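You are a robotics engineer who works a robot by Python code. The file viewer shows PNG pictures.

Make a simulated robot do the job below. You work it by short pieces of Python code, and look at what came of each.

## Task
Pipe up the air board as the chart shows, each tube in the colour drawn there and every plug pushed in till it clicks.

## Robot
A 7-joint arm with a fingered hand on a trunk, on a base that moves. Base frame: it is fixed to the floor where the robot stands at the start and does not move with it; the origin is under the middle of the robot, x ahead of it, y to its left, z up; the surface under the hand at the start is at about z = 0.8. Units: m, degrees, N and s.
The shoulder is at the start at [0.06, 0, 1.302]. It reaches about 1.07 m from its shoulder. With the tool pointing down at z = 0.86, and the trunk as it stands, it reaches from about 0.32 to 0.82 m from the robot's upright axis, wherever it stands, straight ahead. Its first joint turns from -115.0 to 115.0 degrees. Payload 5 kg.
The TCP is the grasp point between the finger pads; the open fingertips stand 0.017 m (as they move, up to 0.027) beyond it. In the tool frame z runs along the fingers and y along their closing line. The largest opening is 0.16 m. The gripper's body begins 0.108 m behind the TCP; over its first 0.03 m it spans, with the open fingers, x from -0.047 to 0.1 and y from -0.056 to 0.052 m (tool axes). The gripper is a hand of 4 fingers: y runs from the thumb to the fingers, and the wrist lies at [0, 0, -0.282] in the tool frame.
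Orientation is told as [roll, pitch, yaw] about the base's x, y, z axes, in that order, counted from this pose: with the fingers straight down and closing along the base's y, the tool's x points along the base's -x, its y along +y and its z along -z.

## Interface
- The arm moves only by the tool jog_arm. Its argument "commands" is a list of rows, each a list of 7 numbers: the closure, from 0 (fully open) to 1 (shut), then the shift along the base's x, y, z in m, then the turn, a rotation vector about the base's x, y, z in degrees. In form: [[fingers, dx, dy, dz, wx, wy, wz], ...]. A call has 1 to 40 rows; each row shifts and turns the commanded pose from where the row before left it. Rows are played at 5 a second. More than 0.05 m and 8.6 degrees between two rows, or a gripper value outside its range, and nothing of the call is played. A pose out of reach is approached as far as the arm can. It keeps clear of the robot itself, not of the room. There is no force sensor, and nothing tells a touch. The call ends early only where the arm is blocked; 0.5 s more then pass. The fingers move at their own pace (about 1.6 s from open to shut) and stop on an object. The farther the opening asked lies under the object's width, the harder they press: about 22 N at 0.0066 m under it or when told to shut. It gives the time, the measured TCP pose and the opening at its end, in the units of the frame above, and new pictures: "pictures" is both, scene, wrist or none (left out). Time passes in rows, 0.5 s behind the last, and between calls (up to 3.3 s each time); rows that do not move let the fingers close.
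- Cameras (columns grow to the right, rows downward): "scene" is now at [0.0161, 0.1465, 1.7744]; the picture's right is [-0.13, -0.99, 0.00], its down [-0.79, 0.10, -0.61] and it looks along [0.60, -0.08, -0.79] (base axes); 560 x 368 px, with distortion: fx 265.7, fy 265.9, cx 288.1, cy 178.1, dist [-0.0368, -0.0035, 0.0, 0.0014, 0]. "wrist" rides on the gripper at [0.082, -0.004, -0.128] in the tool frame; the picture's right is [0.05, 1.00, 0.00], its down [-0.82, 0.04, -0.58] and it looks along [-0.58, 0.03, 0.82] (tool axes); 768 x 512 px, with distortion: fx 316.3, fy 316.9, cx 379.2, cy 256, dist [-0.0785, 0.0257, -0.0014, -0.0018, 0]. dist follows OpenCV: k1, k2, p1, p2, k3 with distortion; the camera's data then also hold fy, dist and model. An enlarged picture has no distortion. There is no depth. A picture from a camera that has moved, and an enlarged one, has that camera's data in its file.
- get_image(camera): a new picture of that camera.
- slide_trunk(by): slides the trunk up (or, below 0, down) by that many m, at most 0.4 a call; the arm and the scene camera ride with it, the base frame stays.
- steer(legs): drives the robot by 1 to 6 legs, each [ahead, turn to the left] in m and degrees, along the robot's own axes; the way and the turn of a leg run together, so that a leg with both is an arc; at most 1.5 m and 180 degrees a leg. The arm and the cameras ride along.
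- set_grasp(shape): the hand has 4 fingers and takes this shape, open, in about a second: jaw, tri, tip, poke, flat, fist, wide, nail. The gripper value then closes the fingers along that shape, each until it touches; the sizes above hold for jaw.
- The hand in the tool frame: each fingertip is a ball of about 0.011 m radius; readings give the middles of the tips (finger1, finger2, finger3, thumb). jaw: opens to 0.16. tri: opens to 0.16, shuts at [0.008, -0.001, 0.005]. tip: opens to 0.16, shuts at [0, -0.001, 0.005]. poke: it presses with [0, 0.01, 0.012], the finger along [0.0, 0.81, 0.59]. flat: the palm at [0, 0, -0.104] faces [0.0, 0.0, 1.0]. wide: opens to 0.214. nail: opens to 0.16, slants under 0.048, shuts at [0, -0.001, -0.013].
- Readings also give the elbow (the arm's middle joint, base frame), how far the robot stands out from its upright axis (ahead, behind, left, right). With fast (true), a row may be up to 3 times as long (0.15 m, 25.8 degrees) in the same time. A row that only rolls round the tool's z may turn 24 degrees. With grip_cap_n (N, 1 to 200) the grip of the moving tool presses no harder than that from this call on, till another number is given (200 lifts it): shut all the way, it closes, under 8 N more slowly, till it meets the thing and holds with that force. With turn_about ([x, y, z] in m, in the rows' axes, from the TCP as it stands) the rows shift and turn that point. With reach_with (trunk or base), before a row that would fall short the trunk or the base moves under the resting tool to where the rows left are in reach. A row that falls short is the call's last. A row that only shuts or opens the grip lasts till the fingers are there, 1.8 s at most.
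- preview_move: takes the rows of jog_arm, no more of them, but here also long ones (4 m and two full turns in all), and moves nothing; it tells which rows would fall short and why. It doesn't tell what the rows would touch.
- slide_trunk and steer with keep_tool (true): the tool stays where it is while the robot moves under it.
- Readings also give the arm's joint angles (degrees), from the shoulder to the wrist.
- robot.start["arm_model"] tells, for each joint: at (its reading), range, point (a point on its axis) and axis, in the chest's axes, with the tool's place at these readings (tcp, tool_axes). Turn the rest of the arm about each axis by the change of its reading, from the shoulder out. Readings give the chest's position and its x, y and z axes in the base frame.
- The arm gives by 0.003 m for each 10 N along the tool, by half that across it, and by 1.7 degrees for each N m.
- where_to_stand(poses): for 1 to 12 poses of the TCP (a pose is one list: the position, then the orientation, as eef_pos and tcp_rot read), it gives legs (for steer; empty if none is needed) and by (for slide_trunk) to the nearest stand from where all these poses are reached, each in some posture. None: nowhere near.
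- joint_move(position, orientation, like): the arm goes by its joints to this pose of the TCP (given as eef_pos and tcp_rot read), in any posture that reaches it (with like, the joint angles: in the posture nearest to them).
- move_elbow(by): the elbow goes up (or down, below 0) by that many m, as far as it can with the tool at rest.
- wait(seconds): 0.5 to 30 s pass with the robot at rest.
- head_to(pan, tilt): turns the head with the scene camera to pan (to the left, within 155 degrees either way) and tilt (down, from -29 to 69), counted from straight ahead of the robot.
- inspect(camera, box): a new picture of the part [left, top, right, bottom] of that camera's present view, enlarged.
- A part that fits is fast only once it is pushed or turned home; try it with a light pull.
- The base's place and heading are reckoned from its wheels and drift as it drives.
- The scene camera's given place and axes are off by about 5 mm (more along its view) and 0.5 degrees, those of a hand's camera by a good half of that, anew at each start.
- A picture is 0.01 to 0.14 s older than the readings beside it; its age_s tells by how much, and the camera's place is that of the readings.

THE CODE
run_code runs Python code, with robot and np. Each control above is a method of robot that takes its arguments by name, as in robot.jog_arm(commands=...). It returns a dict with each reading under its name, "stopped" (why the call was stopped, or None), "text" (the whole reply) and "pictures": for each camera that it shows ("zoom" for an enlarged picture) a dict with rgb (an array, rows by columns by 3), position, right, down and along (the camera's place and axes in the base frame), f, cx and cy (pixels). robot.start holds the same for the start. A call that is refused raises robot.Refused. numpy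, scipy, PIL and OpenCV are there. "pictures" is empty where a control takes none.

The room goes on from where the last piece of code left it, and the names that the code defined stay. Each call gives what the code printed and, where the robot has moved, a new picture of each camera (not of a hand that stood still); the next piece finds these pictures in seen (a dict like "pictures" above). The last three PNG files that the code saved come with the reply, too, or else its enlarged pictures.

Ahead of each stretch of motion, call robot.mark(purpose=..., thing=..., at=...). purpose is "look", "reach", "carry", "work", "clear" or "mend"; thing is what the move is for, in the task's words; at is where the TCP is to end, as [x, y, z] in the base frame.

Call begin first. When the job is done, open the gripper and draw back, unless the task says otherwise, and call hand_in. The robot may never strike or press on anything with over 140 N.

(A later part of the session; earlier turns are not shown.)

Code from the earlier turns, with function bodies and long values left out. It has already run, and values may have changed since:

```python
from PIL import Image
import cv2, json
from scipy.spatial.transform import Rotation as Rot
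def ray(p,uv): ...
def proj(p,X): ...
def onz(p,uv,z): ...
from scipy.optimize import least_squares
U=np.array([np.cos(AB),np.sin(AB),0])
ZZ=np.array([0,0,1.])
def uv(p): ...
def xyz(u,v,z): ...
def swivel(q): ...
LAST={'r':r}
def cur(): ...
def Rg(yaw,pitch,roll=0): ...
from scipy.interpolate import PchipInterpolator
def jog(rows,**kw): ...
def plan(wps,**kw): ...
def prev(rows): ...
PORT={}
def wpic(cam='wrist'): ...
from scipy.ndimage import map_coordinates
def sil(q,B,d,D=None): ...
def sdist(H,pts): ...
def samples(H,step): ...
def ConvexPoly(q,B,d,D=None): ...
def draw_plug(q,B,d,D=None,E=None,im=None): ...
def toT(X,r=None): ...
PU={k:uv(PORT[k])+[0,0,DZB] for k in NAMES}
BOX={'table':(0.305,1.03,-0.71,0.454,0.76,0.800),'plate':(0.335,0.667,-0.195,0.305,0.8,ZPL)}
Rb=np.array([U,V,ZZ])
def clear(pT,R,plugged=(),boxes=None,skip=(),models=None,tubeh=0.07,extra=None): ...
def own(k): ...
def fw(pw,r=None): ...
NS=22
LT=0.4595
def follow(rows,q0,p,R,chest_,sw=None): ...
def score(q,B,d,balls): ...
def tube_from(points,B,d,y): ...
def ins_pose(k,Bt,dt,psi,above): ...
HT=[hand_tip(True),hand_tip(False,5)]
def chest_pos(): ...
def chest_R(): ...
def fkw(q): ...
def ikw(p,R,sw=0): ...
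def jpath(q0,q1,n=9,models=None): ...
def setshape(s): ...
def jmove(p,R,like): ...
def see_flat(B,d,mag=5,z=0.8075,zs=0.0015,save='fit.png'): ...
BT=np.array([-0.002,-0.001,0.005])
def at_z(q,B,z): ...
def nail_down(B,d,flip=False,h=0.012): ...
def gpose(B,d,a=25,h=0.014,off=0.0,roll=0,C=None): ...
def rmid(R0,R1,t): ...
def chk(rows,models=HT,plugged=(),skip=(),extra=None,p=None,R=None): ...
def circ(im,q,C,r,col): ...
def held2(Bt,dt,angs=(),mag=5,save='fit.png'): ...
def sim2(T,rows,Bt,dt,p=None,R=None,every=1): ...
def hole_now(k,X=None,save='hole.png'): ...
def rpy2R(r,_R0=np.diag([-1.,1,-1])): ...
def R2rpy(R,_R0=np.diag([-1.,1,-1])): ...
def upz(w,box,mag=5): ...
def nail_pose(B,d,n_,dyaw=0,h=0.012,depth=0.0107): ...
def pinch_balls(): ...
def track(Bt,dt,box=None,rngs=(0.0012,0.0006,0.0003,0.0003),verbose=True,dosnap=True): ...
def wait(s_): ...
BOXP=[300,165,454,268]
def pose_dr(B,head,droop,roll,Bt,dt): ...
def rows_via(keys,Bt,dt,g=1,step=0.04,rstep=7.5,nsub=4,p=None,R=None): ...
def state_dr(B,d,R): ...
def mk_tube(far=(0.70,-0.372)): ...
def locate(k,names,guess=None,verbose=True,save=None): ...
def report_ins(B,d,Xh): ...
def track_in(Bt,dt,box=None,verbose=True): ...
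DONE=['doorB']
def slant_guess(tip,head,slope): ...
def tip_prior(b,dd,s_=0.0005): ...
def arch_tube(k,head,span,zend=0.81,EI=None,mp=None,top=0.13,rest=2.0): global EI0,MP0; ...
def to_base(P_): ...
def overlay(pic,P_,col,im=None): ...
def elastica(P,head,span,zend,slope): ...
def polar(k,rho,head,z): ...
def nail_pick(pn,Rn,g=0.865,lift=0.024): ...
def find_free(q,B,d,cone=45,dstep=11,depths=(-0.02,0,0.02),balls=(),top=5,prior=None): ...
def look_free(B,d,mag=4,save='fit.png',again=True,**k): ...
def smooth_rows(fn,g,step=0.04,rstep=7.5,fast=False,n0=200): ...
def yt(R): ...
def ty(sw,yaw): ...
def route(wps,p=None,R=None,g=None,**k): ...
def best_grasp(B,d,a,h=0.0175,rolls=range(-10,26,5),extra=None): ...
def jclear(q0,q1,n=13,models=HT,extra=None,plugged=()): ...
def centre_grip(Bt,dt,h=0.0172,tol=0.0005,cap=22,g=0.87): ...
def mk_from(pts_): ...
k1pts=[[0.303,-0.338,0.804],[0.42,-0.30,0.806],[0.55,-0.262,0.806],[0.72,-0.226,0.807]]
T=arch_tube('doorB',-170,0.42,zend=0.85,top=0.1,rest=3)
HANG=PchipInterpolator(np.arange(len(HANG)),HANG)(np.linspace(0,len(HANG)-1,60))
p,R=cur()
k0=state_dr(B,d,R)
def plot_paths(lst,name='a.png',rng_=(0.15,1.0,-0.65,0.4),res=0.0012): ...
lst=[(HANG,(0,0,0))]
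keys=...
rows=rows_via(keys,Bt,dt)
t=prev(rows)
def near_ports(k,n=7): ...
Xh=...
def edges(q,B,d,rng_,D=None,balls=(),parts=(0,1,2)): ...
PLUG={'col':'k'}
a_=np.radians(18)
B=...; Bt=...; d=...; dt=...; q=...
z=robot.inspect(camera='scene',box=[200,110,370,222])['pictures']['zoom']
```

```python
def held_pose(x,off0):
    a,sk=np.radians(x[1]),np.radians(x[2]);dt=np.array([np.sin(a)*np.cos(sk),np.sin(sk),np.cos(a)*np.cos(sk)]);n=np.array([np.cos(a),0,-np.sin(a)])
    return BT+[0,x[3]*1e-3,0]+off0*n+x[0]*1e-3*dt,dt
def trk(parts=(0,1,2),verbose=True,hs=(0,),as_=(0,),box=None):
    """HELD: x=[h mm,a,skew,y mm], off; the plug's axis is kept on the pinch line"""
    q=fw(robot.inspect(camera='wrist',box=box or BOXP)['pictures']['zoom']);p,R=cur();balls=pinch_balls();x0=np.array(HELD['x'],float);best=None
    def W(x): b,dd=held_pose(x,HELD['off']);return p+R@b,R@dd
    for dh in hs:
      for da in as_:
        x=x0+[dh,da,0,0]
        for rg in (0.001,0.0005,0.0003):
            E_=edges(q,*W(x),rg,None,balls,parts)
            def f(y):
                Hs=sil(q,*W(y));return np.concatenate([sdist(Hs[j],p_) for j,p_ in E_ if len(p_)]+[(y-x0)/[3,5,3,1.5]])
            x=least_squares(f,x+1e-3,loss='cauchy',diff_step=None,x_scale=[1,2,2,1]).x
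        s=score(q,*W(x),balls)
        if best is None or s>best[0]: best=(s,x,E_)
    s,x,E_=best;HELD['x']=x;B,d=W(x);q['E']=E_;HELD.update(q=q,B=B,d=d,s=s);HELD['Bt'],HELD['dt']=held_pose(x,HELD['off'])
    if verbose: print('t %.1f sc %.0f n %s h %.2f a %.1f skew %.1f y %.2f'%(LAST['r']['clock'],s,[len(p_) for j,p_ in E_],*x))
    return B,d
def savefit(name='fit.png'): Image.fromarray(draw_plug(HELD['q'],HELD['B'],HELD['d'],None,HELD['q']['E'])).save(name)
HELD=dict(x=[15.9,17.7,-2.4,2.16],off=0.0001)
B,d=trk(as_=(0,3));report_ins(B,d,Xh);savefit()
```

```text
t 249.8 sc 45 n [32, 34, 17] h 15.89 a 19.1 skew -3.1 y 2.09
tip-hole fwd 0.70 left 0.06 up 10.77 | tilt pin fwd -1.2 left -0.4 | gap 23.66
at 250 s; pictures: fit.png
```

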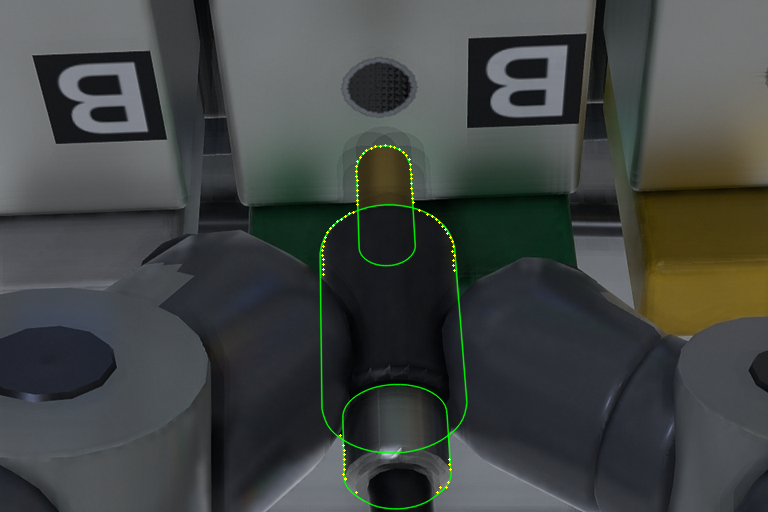

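```python
def ins_err(Xh):
    return HELD['B']+0.0129*HELD['d']-Xh
def crop_(): return draw_plug(HELD['q'],HELD['B'],HELD['d'],None,HELD['q']['E'])[40:400,240:540]
def insert(k,Xh,names,push=0.0068,pull=0.0085):
    ims=[];nb=[j for j in names if j!=k]
    def done(ok):
        Image.fromarray(np.hstack(ims)).save('fit.png');return ok,Xh
    robot.mark(purpose='work',thing='push the plug into '+k,at=list(map(float,Xh-cur()[1]@HELD['Bt'])))
    for i in range(3):
        e=ins_err(Xh)
        if np.hypot(*e[:2])<0.0007 and e[2]<0.004: break
        p,R=cur();d=HELD['d'];Rn=R
        if d[2]>-np.cos(np.radians(3)):
            ax=np.cross(d,-ZZ);Rn=Rot.from_rotvec(ax).as_matrix()@R
        tipT=HELD['Bt']+0.0129*HELD['dt'];tgt=Xh+[0,0,0.002 if Rn is R else 0.003]-Rn@tipT
        jog(plan([(tgt,Rn,1)],step=0.006,rstep=4),grip_cap_n=22)
        X2=locate(k,nb,Xh);Xh=Xh if X2 is None else X2;trk();report_ins(HELD['B'],HELD['d'],Xh);ims.append(crop_())
    e=ins_err(Xh)
    if np.hypot(*e[:2])>0.001: print('not aligned');return done(False)
    h0,a0=HELD['x'][:2];dz=-0.0045-e[2]
    jog([[1,-0.7*e[0],-0.7*e[1],dz*0.3,0,0,0],[1,0,0,dz*0.35,0,0,0],[1,0,0,dz*0.35,0,0,0]],grip_cap_n=22)
    X2=locate(k,nb,Xh);Xh=Xh if X2 is None else X2;trk(parts=(1,2));report_ins(HELD['B'],HELD['d'],Xh);ims.append(crop_());e=ins_err(Xh)
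    if e[2]>-0.0025 or abs(HELD['x'][1]-a0)>4: print('did not enter');return done(False)
    dz=-push-(HELD['B']-Xh)[2]
    jog([[1,0,0,dz/4,0,0,0]]*4,grip_cap_n=22)
    X2=locate(k,nb,Xh);Xh=Xh if X2 is None else X2;trk(parts=(1,2));report_ins(HELD['B'],HELD['d'],Xh);ims.append(crop_());g1=(HELD['B']-Xh)[2]
    if g1>0.0008: print('not home');return done(False)
    jog([[1,0,0,pull/2,0,0,0]]*2,grip_cap_n=22)
    X2=locate(k,nb,Xh);Xh=Xh if X2 is None else X2;trk(parts=(1,2),hs=(0,1));report_ins(HELD['B'],HELD['d'],Xh);ims.append(crop_());g2=(HELD['B']-Xh)[2]
    print('moved by the pull %.2f mm'%((g2-g1)*1e3));return done(g2-g1<0.0007)
ok,Xh=insert('grnB',Xh,['grnA','yelB','whtB','redA','whtA']);print(ok)
```

```text
t 250.5 stop None uvz [ 0.6041 -0.0293  0.8952] rot [2.6, -18.0, 12.5] open 0.0106 q [-12.9, 60.6, 1.1, 98.6, 25.4, 3.5, -116.4] chest [-0.0762, 0.0011, 1.3607]
seen [('grnA', np.float64(3.54)), ('yelB', np.float64(3.55)), ('whtB', np.float64(3.61)), ('redA', np.float64(3.42)), ('whtA', np.float64(3.58))] shift [ 0.21  0.33 -1.01] rot [-0.26 -0.06 -0.12] sd [0.19 0.13 0.27] chi 27.0
t 250.5 sc 56 n [32, 35, 18] h 15.98 a 19.1 skew -3.1 y 2.11
tip-hole fwd -0.59 left -0.21 up 2.30 | tilt pin fwd -1.2 left -0.5 | gap 15.20
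t 251.4 stop None uvz [ 0.6036 -0.0296  0.8906] rot [2.6, -18.0, 12.5] open 0.0107 q [-12.8, 61.3, 1.3, 98.1, 25.3, 3.2, -116.3] chest [-0.0764, 0.0012, 1.3607]
seen [('grnA', np.float64(3.6)), ('yelB', np.float64(3.61)), ('whtB', np.float64(3.68)), ('redA', np.float64(3.5)), ('whtA', np.float64(3.65))] shift [-0.7  -0.51  0.29] rot [-0.26 -0.03 -0.11] sd [0.19 0.13 0.27] chi 28.0
t 251.4 sc 46 n [34, 16] h 16.10 a 16.6 skew -3.0 y 2.12
tip-hole fwd 1.28 left -0.10 up -3.73 | tilt pin fwd 1.3 left -0.8 | gap 9.17
t 252.5 stop None uvz [ 0.6061 -0.0306  0.8779] rot [2.5, -18.2, 12.4] open 0.0116 q [-12.3, 63.0, 1.8, 97.2, 25.1, 2.1, -115.9] chest [-0.0772, 0.0008, 1.3623]
seen [('grnA', np.float64(3.52)), ('yelB', np.float64(3.5)), ('whtB', np.float64(3.57)), ('redA', np.float64(3.34)), ('whtA', np.float64(3.54))] shift [ 1.67 -0.8  -2.14] rot [-0.33 -0.08 -0.23] sd [0.19 0.13 0.25] chi 36.4
t 252.5 sc 35 n [37, 19] h 14.98 a 19.7 skew -3.8 y 2.29
tip-hole fwd 0.22 left -0.21 up -12.85 | tilt pin fwd -1.6 left -1.2 | gap 0.04
t 253.1 stop None uvz [ 0.6039 -0.0286  0.8801] rot [2.6, -17.9, 12.3] open 0.0111 q [-12.6, 62.6, 1.6, 97.4, 25.0, 2.5, -115.7] chest [-0.0755, -0.0003, 1.361]
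seen [('grnA', np.float64(3.68)), ('yelB', np.float64(3.66)), ('whtB', np.float64(3.72)), ('redA', np.float64(3.5)), ('whtA', np.float64(3.69))] shift [-0.72  0.32  0.42] rot [-0.23  0.01 -0.24] sd [0.19 0.13 0.25] chi 32.4
t 253.1 sc 28 n [32, 21] h 15.59 a 19.8 skew -3.5 y 2.16
tip-hole fwd -0.28 left 0.07 up -13.83 | tilt pin fwd -2.0 left -0.8 | gap -0.94
moved by the pull -0.98 mm
True
at 253 s; pictures: scene, wrist, fit.png
```

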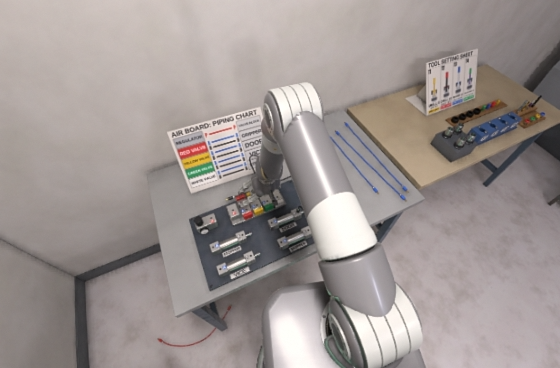

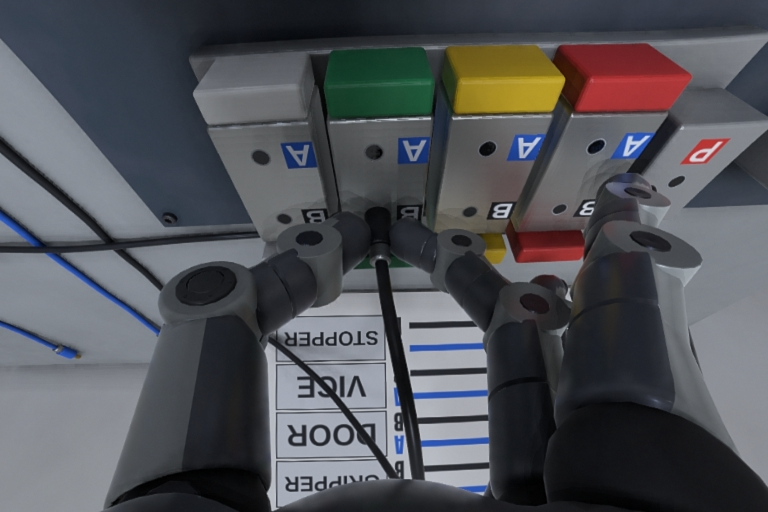

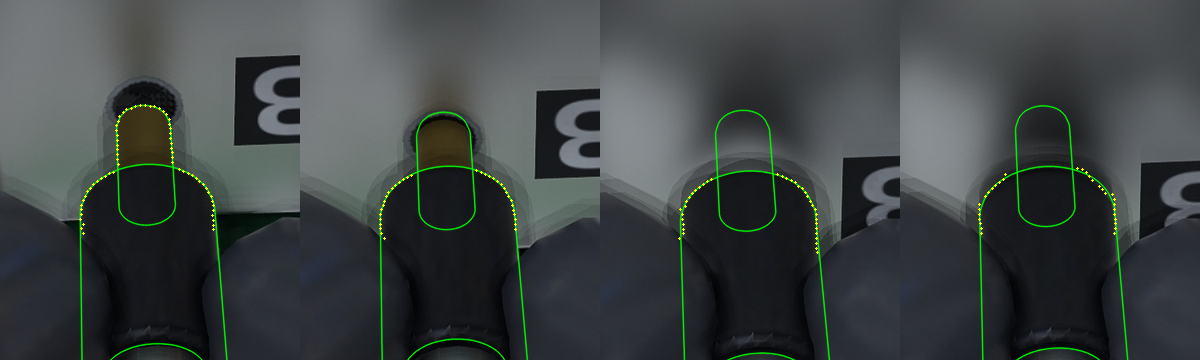

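```python
def bright(im,g=0.55): return (255*(im/255.)**g).astype(np.uint8)
q=fw(robot.inspect(camera='wrist',box=[315,180,443,265])['pictures']['zoom'])
im=bright(q['rgb']);th=np.linspace(0,2*np.pi,60)
im2=draw_plug(q,Xh,-ZZ,im=im.copy())
Image.fromarray(np.hstack([im[:,150:620],im2[:,150:620]])).save('a.png')
```

```text
at 253 s; pictures: a.png
```

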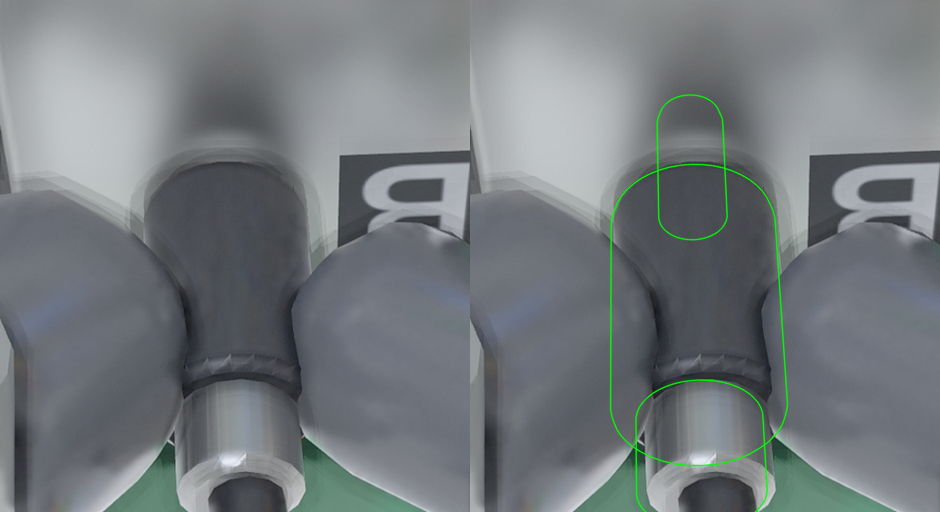

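```python
r=jog([[1,0,0,0.0025,0,0,0]],grip_cap_n=22)
Xh=locate('grnB',['grnA','yelB','whtB','redA','whtA'],Xh)
q=fw(robot.inspect(camera='wrist',box=[315,180,443,265])['pictures']['zoom'])
im=bright(q['rgb']);im2=draw_plug(q,Xh,-ZZ,im=im.copy())
Image.fromarray(np.hstack([im[:,150:620],im2[:,150:620]])).save('a.png')
DONE.append('grnB')
```

```text
t 253.4 stop None uvz [ 0.6041 -0.0285  0.8806] rot [2.5, -17.9, 12.3] open 0.0111 q [-12.8, 62.6, 1.4, 97.4, 24.9, 2.7, -115.6] chest [-0.0752, -0.0002, 1.3611]
seen [('grnA', np.float64(3.61)), ('yelB', np.float64(3.58)), ('whtB', np.float64(3.65)), ('redA', np.float64(3.42)), ('whtA', np.float64(3.62))] shift [-0.32  0.28  0.55] rot [-0.3  -0.06 -0.26] sd [0.19 0.13 0.25] chi 35.0
at 253 s; pictures: scene, wrist, a.png
```

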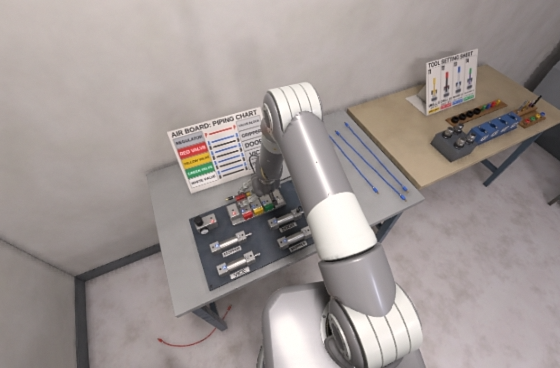

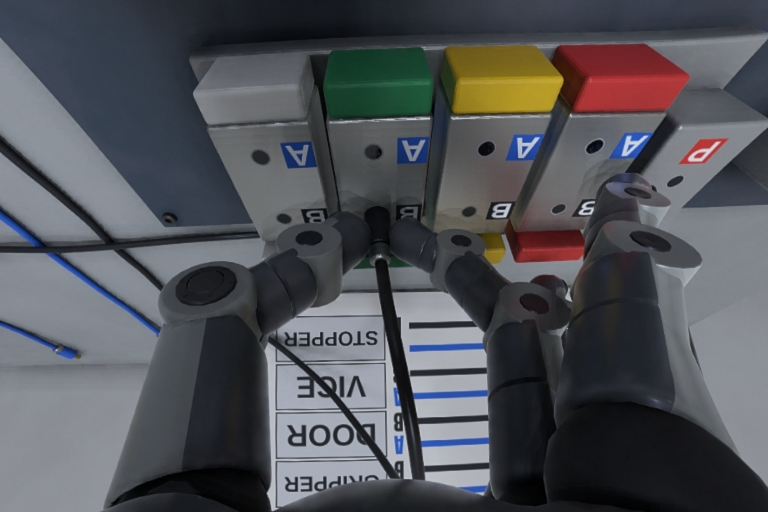

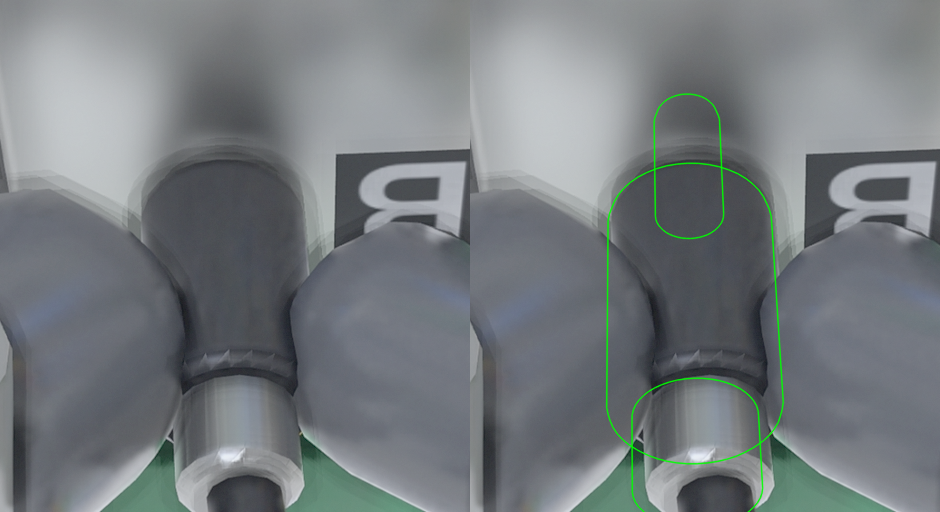

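```python
def release_rows(wps,pull=0.004,**k):
    p,R=cur();pc=p+[0,0,pull]
    return [[0.8,0,0,0,0,0,0]]+route([(pc+0.012*R[:,0]-0.022*R[:,2],R,0.78)]+wps,p=pc,R=R,g=0.8,**k),pc
pw=xyz(0.55,-0.11,1.0)
robot.mark(purpose='clear',thing='plug in green valve port B',at=list(map(float,pw)))
rows,pc=release_rows([(xyz(0.555,-0.05,0.96),Rg(0,-16),0.7),(pw,Rg(-25,-12),0.6)])
t=prev(rows);chk(rows,extra=HANG,plugged=DONE,p=pc,R=cur()[1])
if 'every row' in t:
    r=jog(rows,grip_cap_n=22)
    z=robot.inspect(camera='scene',box=[200,110,370,222])['pictures']['zoom'];Image.fromarray(z['rgb']).save('b.png')
```

```text
9 rows: every row is in reach
fingertips at the last pose, as now bent (base frame): [[0.576, 0.174, 0.993], [0.565, 0.078, 0.994], [0.625, 0.138, 1.002], [0.551, 0.051, 0.996]]
-2 5 19 30 42 50 56 51 49 ('f2', 'plug grnB')
t 256.5 stop None uvz [ 0.5514 -0.1102  0.9993] rot [0.1, -12.3, -25.3] open 0.0638 q [-34.2, 51.1, -30.5, 105.2, 34.4, 27.3, -93.5] chest [-0.0759, 0.0003, 1.3601]
at 257 s; pictures: scene, wrist, b.png
```

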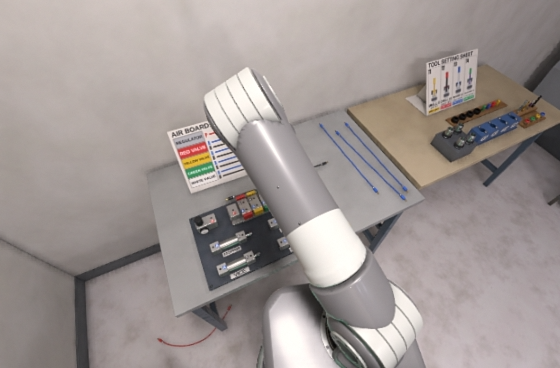

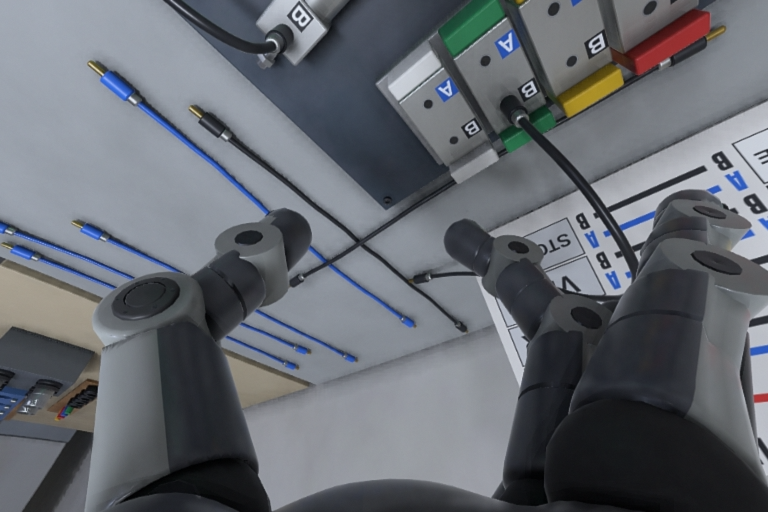

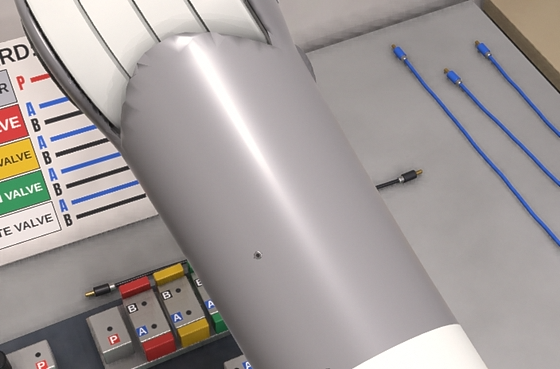

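```python
w=fw(wpic());q=fw(robot.inspect(camera='wrist',box=[390,180,680,373])['pictures']['zoom']);Image.fromarray(bright(q['rgb'],0.7)).save('b.png')
print(uv(onz(w,(412,281),0.807)),uv(onz(w,(430,275),0.809)))
def trace3d(pic,pxs,start,end,total,z0=None):
    """3D points along the rays of picture points, as a smooth curve of the given length from start to end (uvz)"""
    o=Rb@pic['position'];rs=np.array([Rb@ray(pic,c)[1] for c in pxs]);rs/=np.linalg.norm(rs,axis=1)[:,None]
    n=NS;t0_=np.linspace(0,1,n+1)[:,None]
    def f(x):
        Q=np.vstack([start,x.reshape(-1,3),end]);seg=np.diff(Q,axis=0);L=np.linalg.norm(seg,axis=1);t_=np.vstack([[0,0,1],seg/L[:,None]])
        out=[(L-total/n)/0.0003,np.diff(t_,axis=0).ravel()/0.25,np.minimum(Q[:,2]-0.803,0)/0.001]
        S_=PchipInterpolator(np.arange(n+1),Q)(np.linspace(0,n,150))-o
        for r_ in rs:
            dd=S_-np.outer(S_@r_,r_);dd/=np.maximum(S_@r_,0.02)[:,None];out.append([np.linalg.norm(dd,axis=1).min()/0.004])
        return np.concatenate(out)
    return f
def fit_curve(pic,pxs,start,end,init,total=LT):
    f=trace3d(pic,pxs,start,end,total);I=np.vstack([start,init,end]);s_=np.r_[0,np.cumsum(np.linalg.norm(np.diff(I,axis=0),axis=1))]
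    x0=PchipInterpolator(s_/s_[-1],I)(np.linspace(0,1,NS+1))[1:-1].ravel();s=least_squares(f,x0,x_scale=0.01,max_nfev=60)
    return np.vstack([start,s.x.reshape(-1,3),end])
endp=uv(onz(w,(432,275),0.810))
CV=fit_curve(w,[(540,138),(570,168),(600,208),(625,243),(634,265),(610,298),(575,294),(470,274),(450,273)],PU['grnB']+[0,0,0.03],endp,[[0.63,-0.02,0.96],[0.72,0.0,0.99],[0.82,-0.06,0.92],[0.81,-0.16,0.84]])
print(CV.round(3)[::2].T);Image.fromarray(overlay(w,CV,(0,255,0))).save('a.png')
```

```text
[ 0.7961 -0.2542  0.807 ] [ 0.7994 -0.2236  0.809 ]
[[ 0.607  0.625  0.652  0.688  0.729  0.762  0.784  0.797  0.801  0.801  0.8    0.8  ]
 [-0.029 -0.021 -0.015 -0.013 -0.018 -0.032 -0.055 -0.083 -0.114 -0.147 -0.182 -0.221]
 [ 0.891  0.928  0.959  0.98   0.977  0.957  0.93   0.901  0.874  0.849  0.826  0.81 ]]
at 257 s; pictures: b.png, a.png
```

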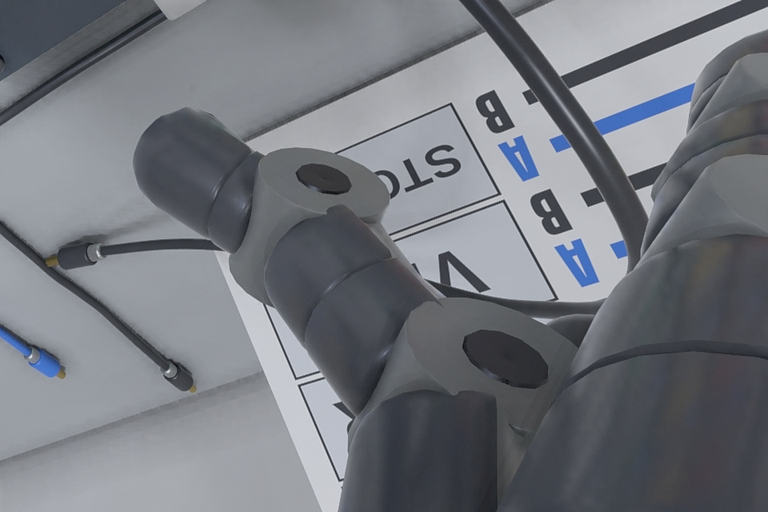

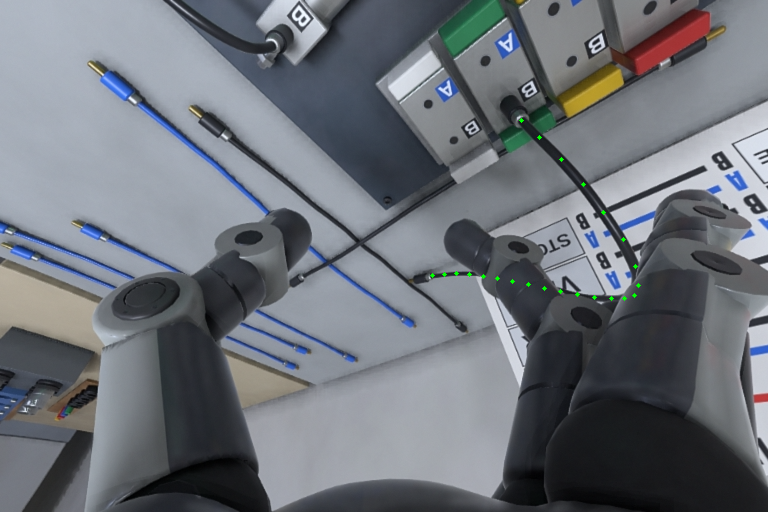

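```python
CVd=PchipInterpolator(np.arange(len(CV)),CV)(np.linspace(0,len(CV)-1,80))
pr=xyz(0.728,-0.019,0.947);Rr=Rg(-12,-12)
rows=route([(xyz(0.655,-0.05,1.035),Rg(-18,-12),0.58),(pr+[-0.015,-0.005,0.06],Rr,0.6),(pr,Rr,0.65)],step=0.035)
t=prev(rows);chk(rows,extra=CVd,plugged=DONE);print(clear(uv(pr),Rr,models=HT))
if 'every row' in t:
    robot.mark(purpose='reach',thing='black tube from green B, to swing its free end',at=list(map(float,pr)))
    r=jog(rows,grip_cap_n=12)
    w=fw(wpic());Image.fromarray(overlay(w,CV,(0,255,0))).save('a.png')
```

```text
9 rows: every row is in reach
fingertips at the last pose, as now bent (base frame): [[0.691, 0.336, 0.955], [0.707, 0.248, 0.941], [0.749, 0.324, 0.968], [0.689, 0.164, 0.943]]
41 38 39 46 34 19 2 8 15 ('f2', 'tube')
(np.float64(0.05660504185362427), 'f3', 'chart')
t 258.8 stop None uvz [ 0.7266 -0.0179  0.9465] rot [-0.2, -11.8, -11.7] open 0.0555 q [-34.9, 73.8, -31.7, 63.3, 23.2, 48.1, -89.6] chest [-0.0768, 0.0, 1.3596]
at 259 s; pictures: scene, wrist, a.png
```

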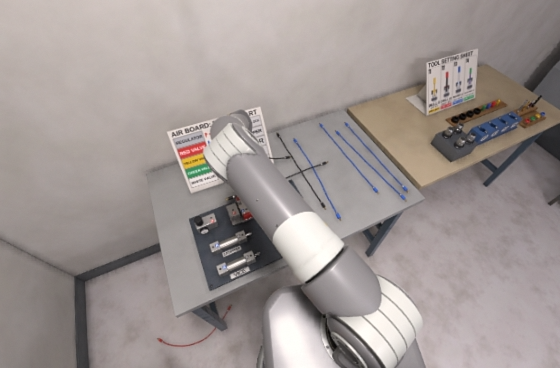

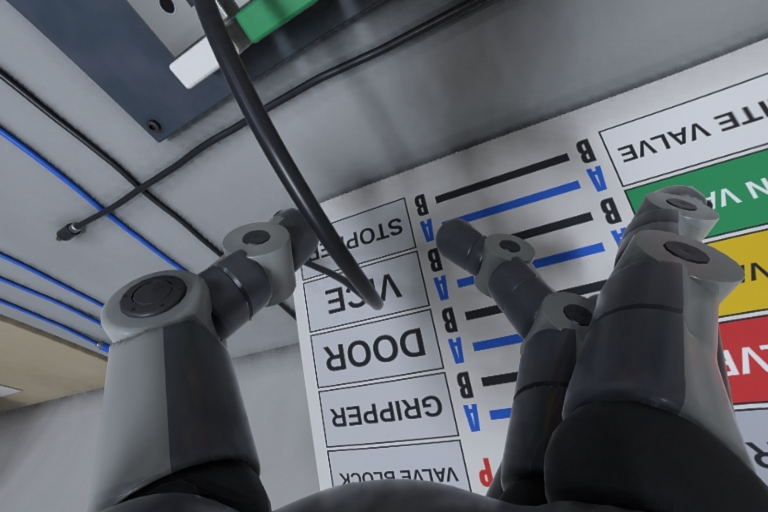

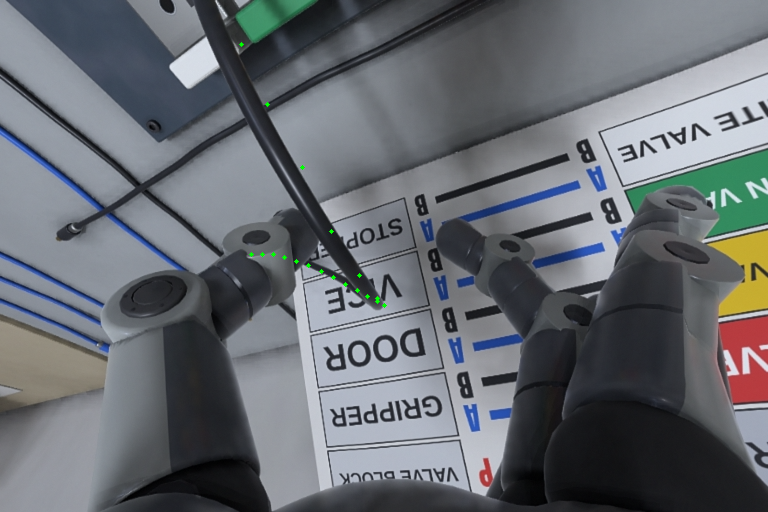

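```python
pe=polar('grnB',0.312,-193,0.885)
wps=[(polar('grnB',0.17,-28,0.995),Rg(-25,-8),1),(polar('grnB',0.225,-68,1.025),Rg(-50,0),1),(polar('grnB',0.255,-110,1.035),Rg(-82,0),1),(polar('grnB',0.265,-150,1.035),Rg(-108,0),1),(polar('grnB',0.285,-180,0.99),Rg(-122,0),1),(pe,Rg(-125,0),1)]
rows=[[1,0,0,0,0,0,0]]+route(wps,g=1,step=0.045,rstep=8);t=prev(rows);chk(rows,extra=HANG,plugged=DONE)
print(follow(rows,LAST['r']['joint angles'],*cur(),chest_pos())[::4].round(0))
if 'every row' in t:
    robot.mark(purpose='carry',thing='free end of the black green-B tube, to hang over the front edge',at=list(map(float,pe)))
    r=jog(rows,grip_cap_n=10)
```

```text
23 rows: every row is in reach
fingertips at the last pose, as now bent (base frame): [[0.393, 0.088, 0.898], [0.307, 0.111, 0.879], [0.356, 0.04, 0.895], [0.243, 0.156, 0.882]]
57 50 37 36 48 62 101 205 207 199 181 163 143 122 109 105 100 81 72 67 53 40 20 ('f1', 'gripA')
[[-35.  74. -32.  63.  23.  48. -90.   1.]
 [-21.  78. -38.  43.  17.  74. -84.   1.]
 [-15.  70. -41.  60.  23.  75. -74.   1.]
 [-25.  55. -46. 101.  38.  56. -62.   1.]
 [-44.  45. -51. 131.  55.  43. -46.   1.]
 [-57.  52. -37. 138.  89.  33. -40.   1.]]
t 266.1 stop None uvz [0.3057 0.0418 0.8846] rot [0.0, 0.0, -125.3] open 0.0002 q [-60.9, 62.4, -33.3, 134.3, 101.8, 36.5, -44.4] chest [-0.0766, 0.0002, 1.3598]
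at 266 s; pictures: scene, wrist
```

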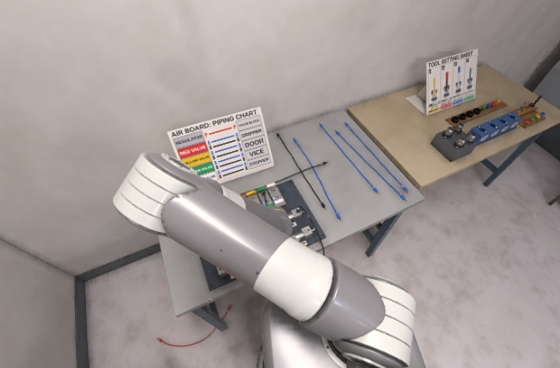

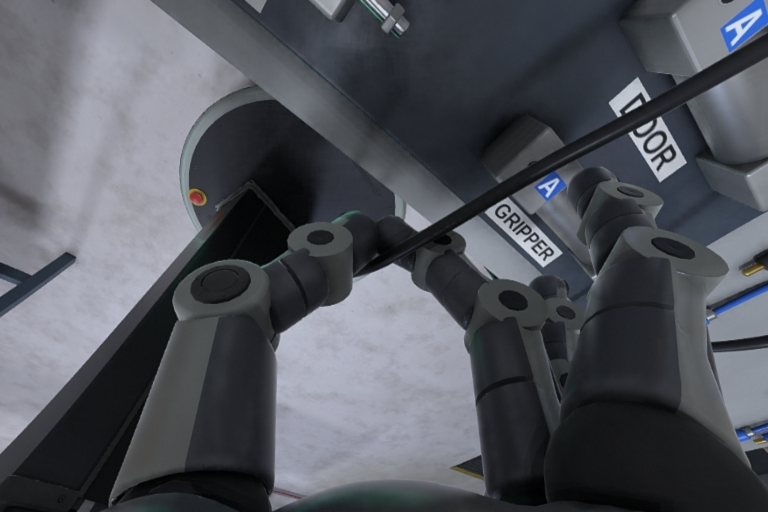

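```python
pv=xyz(0.255,0.05,0.84)
rows=[[0.6,0,0,0,0,0,0]]+route([(xyz(0.28,0.045,0.895),Rg(-90,0),0.55),(xyz(0.26,0.05,0.885),Rg(-35,3),0.55),(pv,Rg(0,5),0.6)],g=0.6,rstep=8);t=prev(rows);chk(rows,plugged=DONE)
print(follow(rows,LAST['r']['joint angles'],*cur(),chest_pos())[::4].round(0))
if 'every row' in t:
    robot.mark(purpose='reach',thing='free plug of the black green-B tube',at=list(map(float,xyz(0.26,0.05,0.75))))
    r=jog(rows,grip_cap_n=12)
```

```text
18 rows: every row is in reach
fingertips at the last pose, as now bent (base frame): [[0.195, 0.219, 0.84], [0.225, 0.131, 0.835], [0.255, 0.22, 0.834], [0.225, 0.114, 0.837]]
20 21 25 28 29 30 30 29 32 30 30 35 32 22 17 17 22 20 ('f3', 'viceB')
[[ -61.   62.  -33.  134.  101.   36.  -44.    1.]
 [ -66.   63.  -36.  138.  103.   41.  -73.    1.]
 [ -70.   66.  -38.  140.  103.   46. -106.    1.]
 [ -71.   69.  -40.  139.  101.   52. -137.    1.]
 [ -72.   76.  -38.  134.  101.   55. -165.    1.]]
t 271.1 stop None uvz [0.2526 0.0484 0.8412] rot [0.0, 5.2, 0.4] open 0.0637 q [-72.0, 77.4, -38.0, 133.9, 100.9, 55.0, -169.6] chest [-0.0771, 0.0003, 1.3598]
at 271 s; pictures: scene, wrist
```

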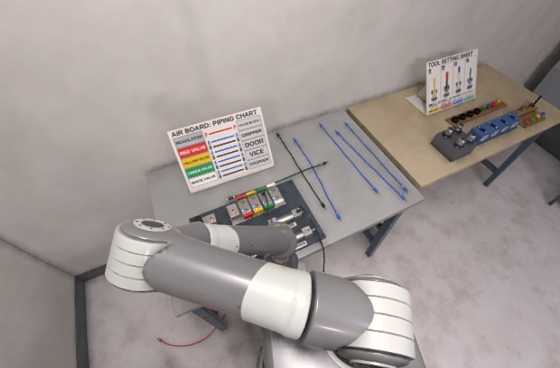

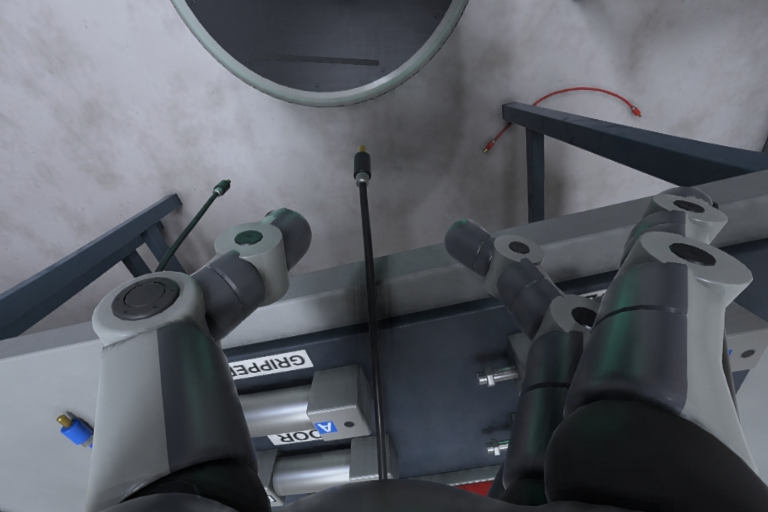

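```python
dd=xyz(-0.5,0,-0.866)
B,d,q,s=look_free(xyz(0.235,0.04,0.72),dd,mag=6,cone=33,depths=(-0.025,0,0.025))
for a in (22,):
    for ro in (-45,-30,-15,0,15):
        pg,Rgp=gpose(B,d,a,h=0.0175,roll=ro)
        rows=route([(pg-0.03*Rgp[:,2]+0.01*Rgp[:,0],Rgp,0.75),(pg,Rgp,0.82)],step=0.035)
        print(a,ro,R2rpy(Rgp).round(0),'%.3f %s %s'%clear(uv(pg),Rgp,models=HT,extra=HANG),follow(rows,LAST['r']['joint angles'],*cur(),chest_pos())[-1].round(0),robot.preview_move(commands=rows)['text'][:110].split('\n')[0])
for psi in range(-60,41,10):
    R_=Rg(psi+18,-22);pT=PU['viceB']+[0,0,0.016]-Rb@R_@BT;print(psi,'%.4f %s %s'%clear(pT,R_,DONE,skip=own('viceB'),models=HT),[q_.round(0) for q_ in ikw(pT@Rb,R_,30)])
```

```text
score 74 B [0.2424 0.0382 0.7063] yaw 6.5 droop 60.1
22 -45 [-21.   0. -34.] -0.026 f3 table [-74.  94. -34. 109.  77.  46. -94.   1.] every row is in reach
22 -30 [-14.   4. -21.] -0.028 f3 table [ -72.   92.  -32.  114.   90.   42. -121.    1.] every row is in reach
22 -15 [-7.  7. -7.] -0.025 f3 table [ -70.   92.  -32.  117.  101.   47. -149.    1.] every row is in reach
22 0 [0. 8. 7.] -0.016 f3 table [ -75.   98.  -37.  118.  104.   63. -171.    1.] every row is in reach
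22 15 [ 7.  7. 21.] 0.003 f3 table [-112.  136.  -48.  119.  109.  119. -172.    0.] would fall short: row 2, 3, 4 (row 2: the arm would meet the robot's body; short by 0.013 m and 5.0 degrees; a
-60 0.0073 f1 stopbar [array([-79.,  66., -29., 119.,  45.,   8., -32.]), array([ -79.,   66.,  -29.,  119., -131.,   -8.,  151.])]
-50 0.0130 f1 stopA [array([ -79.,   65.,  -28.,  122.,  115.,    5., -109.]), array([-79.,  65., -28., 122., -63.,  -5.,  73.])]
-40 0.0107 f1 viceA [array([ -79.,   65.,  -28.,  125.,  157.,   10., -163.]), array([-79.,  65., -28., 125., -18., -10.,  22.])]
-30 -0.0037 f1 viceA [array([-78.,  65., -27., 128., 163.,  18., 176.]), array([-78.,  65., -27., 128.,  -8., -18.,   5.])]
-20 -0.0047 f1 viceA [array([-76.,  65., -27., 130., 163.,  25., 162.]), array([-76.,  65., -27., 130.,  -5., -25.,  -5.])]
-10 -0.0047 f1 viceA [array([-74.,  65., -27., 132., 160.,  32., 150.]), array([-74.,  65., -27., 132.,  -4., -32., -13.])]
0 0.0047 f1 viceA [array([-71.,  65., -26., 133., 155.,  39., 139.]), array([-71.,  65., -26., 133.,  -5., -39., -21.])]
10 0.0173 thumb vicerod [array([-68.,  66., -26., 134., 149.,  44., 129.]), array([-68.,  66., -26., 134.,  -8., -44., -28.])]
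20 0.0173 thumb vicerod [array([-64.,  66., -26., 134., 142.,  49., 119.]), array([-64.,  66., -26., 134., -12., -49., -36.])]
30 0.0173 thumb vicerod [array([-61.,  66., -26., 133., 135.,  52., 110.]), array([-61.,  66., -26., 133., -17., -52., -42.])]
40 0.0173 thumb vicerod [array([-57.,  65., -26., 132., 128.,  54., 102.]), array([-57.,  65., -26., 132., -24., -54., -49.])]
at 271 s; pictures: scene, wrist, fit.png
```

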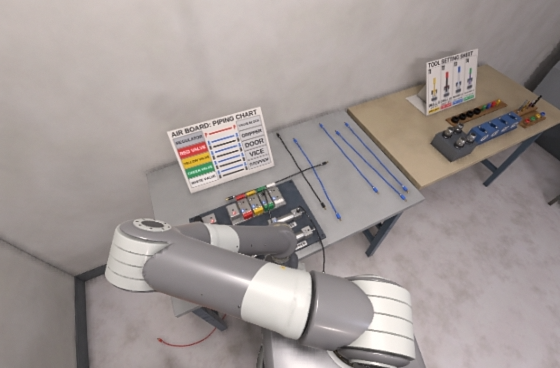

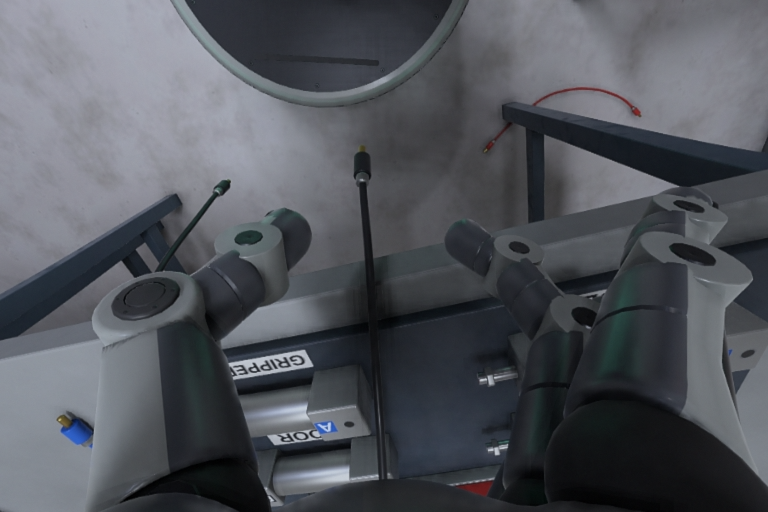

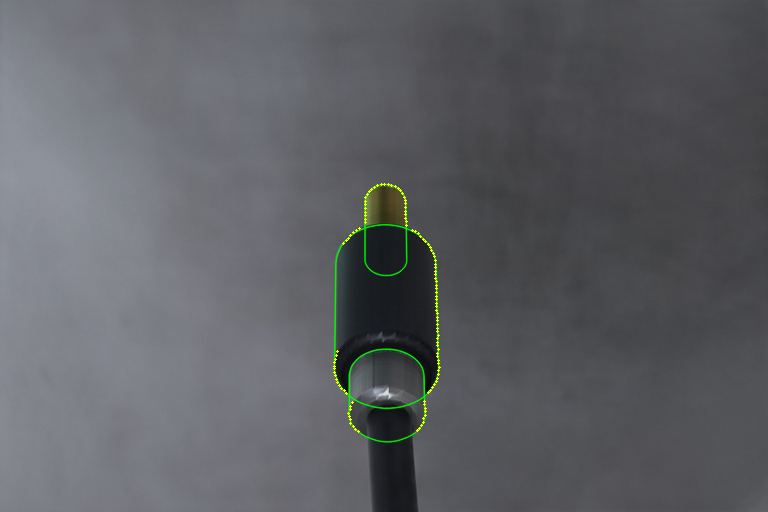

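```python
qa=np.array(LAST['r']['joint angles']);print(swivel(qa))
for a,ro in ((28,10),(32,5),(32,12)):
    pg,Rgp=gpose(B,d,a,h=0.0175,roll=ro);print(a,ro,R2rpy(Rgp).round(0),'%.3f %s %s'%clear(uv(pg),Rgp,models=HT,extra=HANG),[q_.round(0) for q_ in ikw(pg,Rgp,0)])
pg,Rgp=gpose(B,d,30,h=0.0175,roll=12)
for up in (0.06,0.12):
  p2=pg+[0,0,up]-0.02*U
  for sw_ in (15,0,-15):
    for qb in ikw(p2,Rgp,sw_):
        if abs(qb[4])<120: print(up,sw_,qb.round(0),jclear(qa,qb,plugged=DONE).round(3))
qb=[q_ for q_ in ikw(pg+[0,0,0.09]-0.02*U,Rgp,0) if abs(q_[4])<120][0];jpath(qa,qb,models=HT)
```

```text
50.67102876262256
28 10 [ 5.  2. 15.] 0.005 f3 table [array([-19.,  80.,  -0., 122., 160.,  26., 100.]), array([-19.,  80.,  -0., 122.,  -7., -26., -67.])]
32 5 [ 2. -2. 11.] 0.000 f3 table [array([-23.,  81.,  -0., 124., 167.,  33.,  97.]), array([-23.,  81.,  -0., 124.,   4., -33., -66.])]
32 12 [ 6. -3. 17.] 0.012 f3 table [array([-19.,  82.,  -0., 124., 159.,  34.,  94.]), array([-19.,  82.,  -0., 124.,  -3., -34., -69.])]
0.06 15 [-33.  74. -10. 134. -19. -38. -42.] [0.024 0.787]
0.06 0 [-19.  73.  -0. 134.  -5. -32. -69.] [0.024 0.786]
0.06 -15 [ -4.  74.  10. 134.  16. -32. -99.] [0.024 0.783]
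0.12 15 [-34.  64. -12. 141. -24. -36. -39.] [0.024 0.841]
0.12 0 [-19.  62.  -0. 141.  -7. -29. -68.] [0.024 0.841]
0.12 -15 [  -3.   64.   12.  141.   19.  -28. -102.] [0.024 0.838]
[0.25 0.05 0.84] [0. 5. 0.] clear 0.024 f3 plate elbow [0.23 0.3  1.41]
[0.18 0.   0.84] [-11.  15.  -3.] clear 0.051 f3 table elbow [0.26 0.27 1.42]
[ 0.13 -0.03  0.85] [-19.  21.  -4.] clear 0.098 f3 table elbow [0.29 0.24 1.43]
[ 0.1  -0.06  0.86] [-25.  24.  -3.] clear 0.129 f3 table elbow [0.31 0.21 1.43]
[ 0.1  -0.08  0.86] [-26.  24.   2.] clear 0.138 f3 table elbow [0.33 0.17 1.44]
[ 0.12 -0.08  0.85] [-23.  21.   8.] clear 0.130 f3 table elbow [0.34 0.13 1.45]
[ 0.15 -0.06  0.83] [-16.  16.  13.] clear 0.108 f3 table elbow [0.35 0.09 1.45]
[ 0.18 -0.02  0.81] [-6.  8. 16.] clear 0.076 f3 table elbow [0.36 0.05 1.46]
[0.23 0.04 0.82] [ 6. -1. 17.] clear 0.040 f3 table elbow [0.36 0.01 1.47]
at 271 s; pictures: none, as the robot has not moved
```

```python
p2=pg+[0,0,0.07]-0.015*U;qb=[q_ for q_ in ikw(p2,Rgp,0) if abs(q_[4])<120][0]
r=jmove(p2,Rgp,qb)
if not r['stopped']:
    B,d,q,s=look_free(B,d,mag=6,cone=11,depths=(0,))
    pg,Rgp=gpose(B,d,30,h=0.0172,roll=12)
    rows=route([(pg-0.025*Rgp[:,2]+0.004*Rgp[:,0],Rgp,0.8),(pg,Rgp,0.85)],step=0.025);t=prev(rows);c=chk(rows,extra=HANG)
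    if 'every row' in t and c>0.002:
        r=jog(rows,grip_cap_n=12)
        Bt,dt,B,d,q,s,off=track(toT(B),cur()[1].T@d,rngs=(0.002,0.001,0.0005,0.0003));Image.fromarray(draw_plug(q,B,d,None,q['E'])).save('fit.png')
```

```text
t 275.0 stop None uvz [0.2339 0.0379 0.7963] rot [5.9, -0.2, 17.0] open 0.0634 q [-18.8, 70.9, -0.2, 134.2, -6.0, -30.4, -68.0] chest [-0.0767, -0.0001, 1.3596]
score 97 B [0.2417 0.0401 0.7066] yaw 7.5 droop 59.3
4 rows: every row is in reach
fingertips at the last pose, as now bent (base frame): [[0.158, 0.221, 0.755], [0.212, 0.153, 0.725], [0.218, 0.232, 0.747], [0.238, 0.072, 0.718]]
25 18 12 10 ('f3', 'table')
t 276.3 stop None uvz [0.2461 0.0383 0.7262] rot [5.9, -0.3, 17.5] open 0.0299 q [-19.2, 81.2, -0.3, 123.4, -6.7, -29.9, -67.7] chest [-0.0769, 0.0001, 1.3596]
t 276.3 sc 117 a 28.9 skew 0.1 h 14.19 off 0.98 y 0.36 open 0.0299
at 276 s; pictures: scene, wrist, fit.png
```

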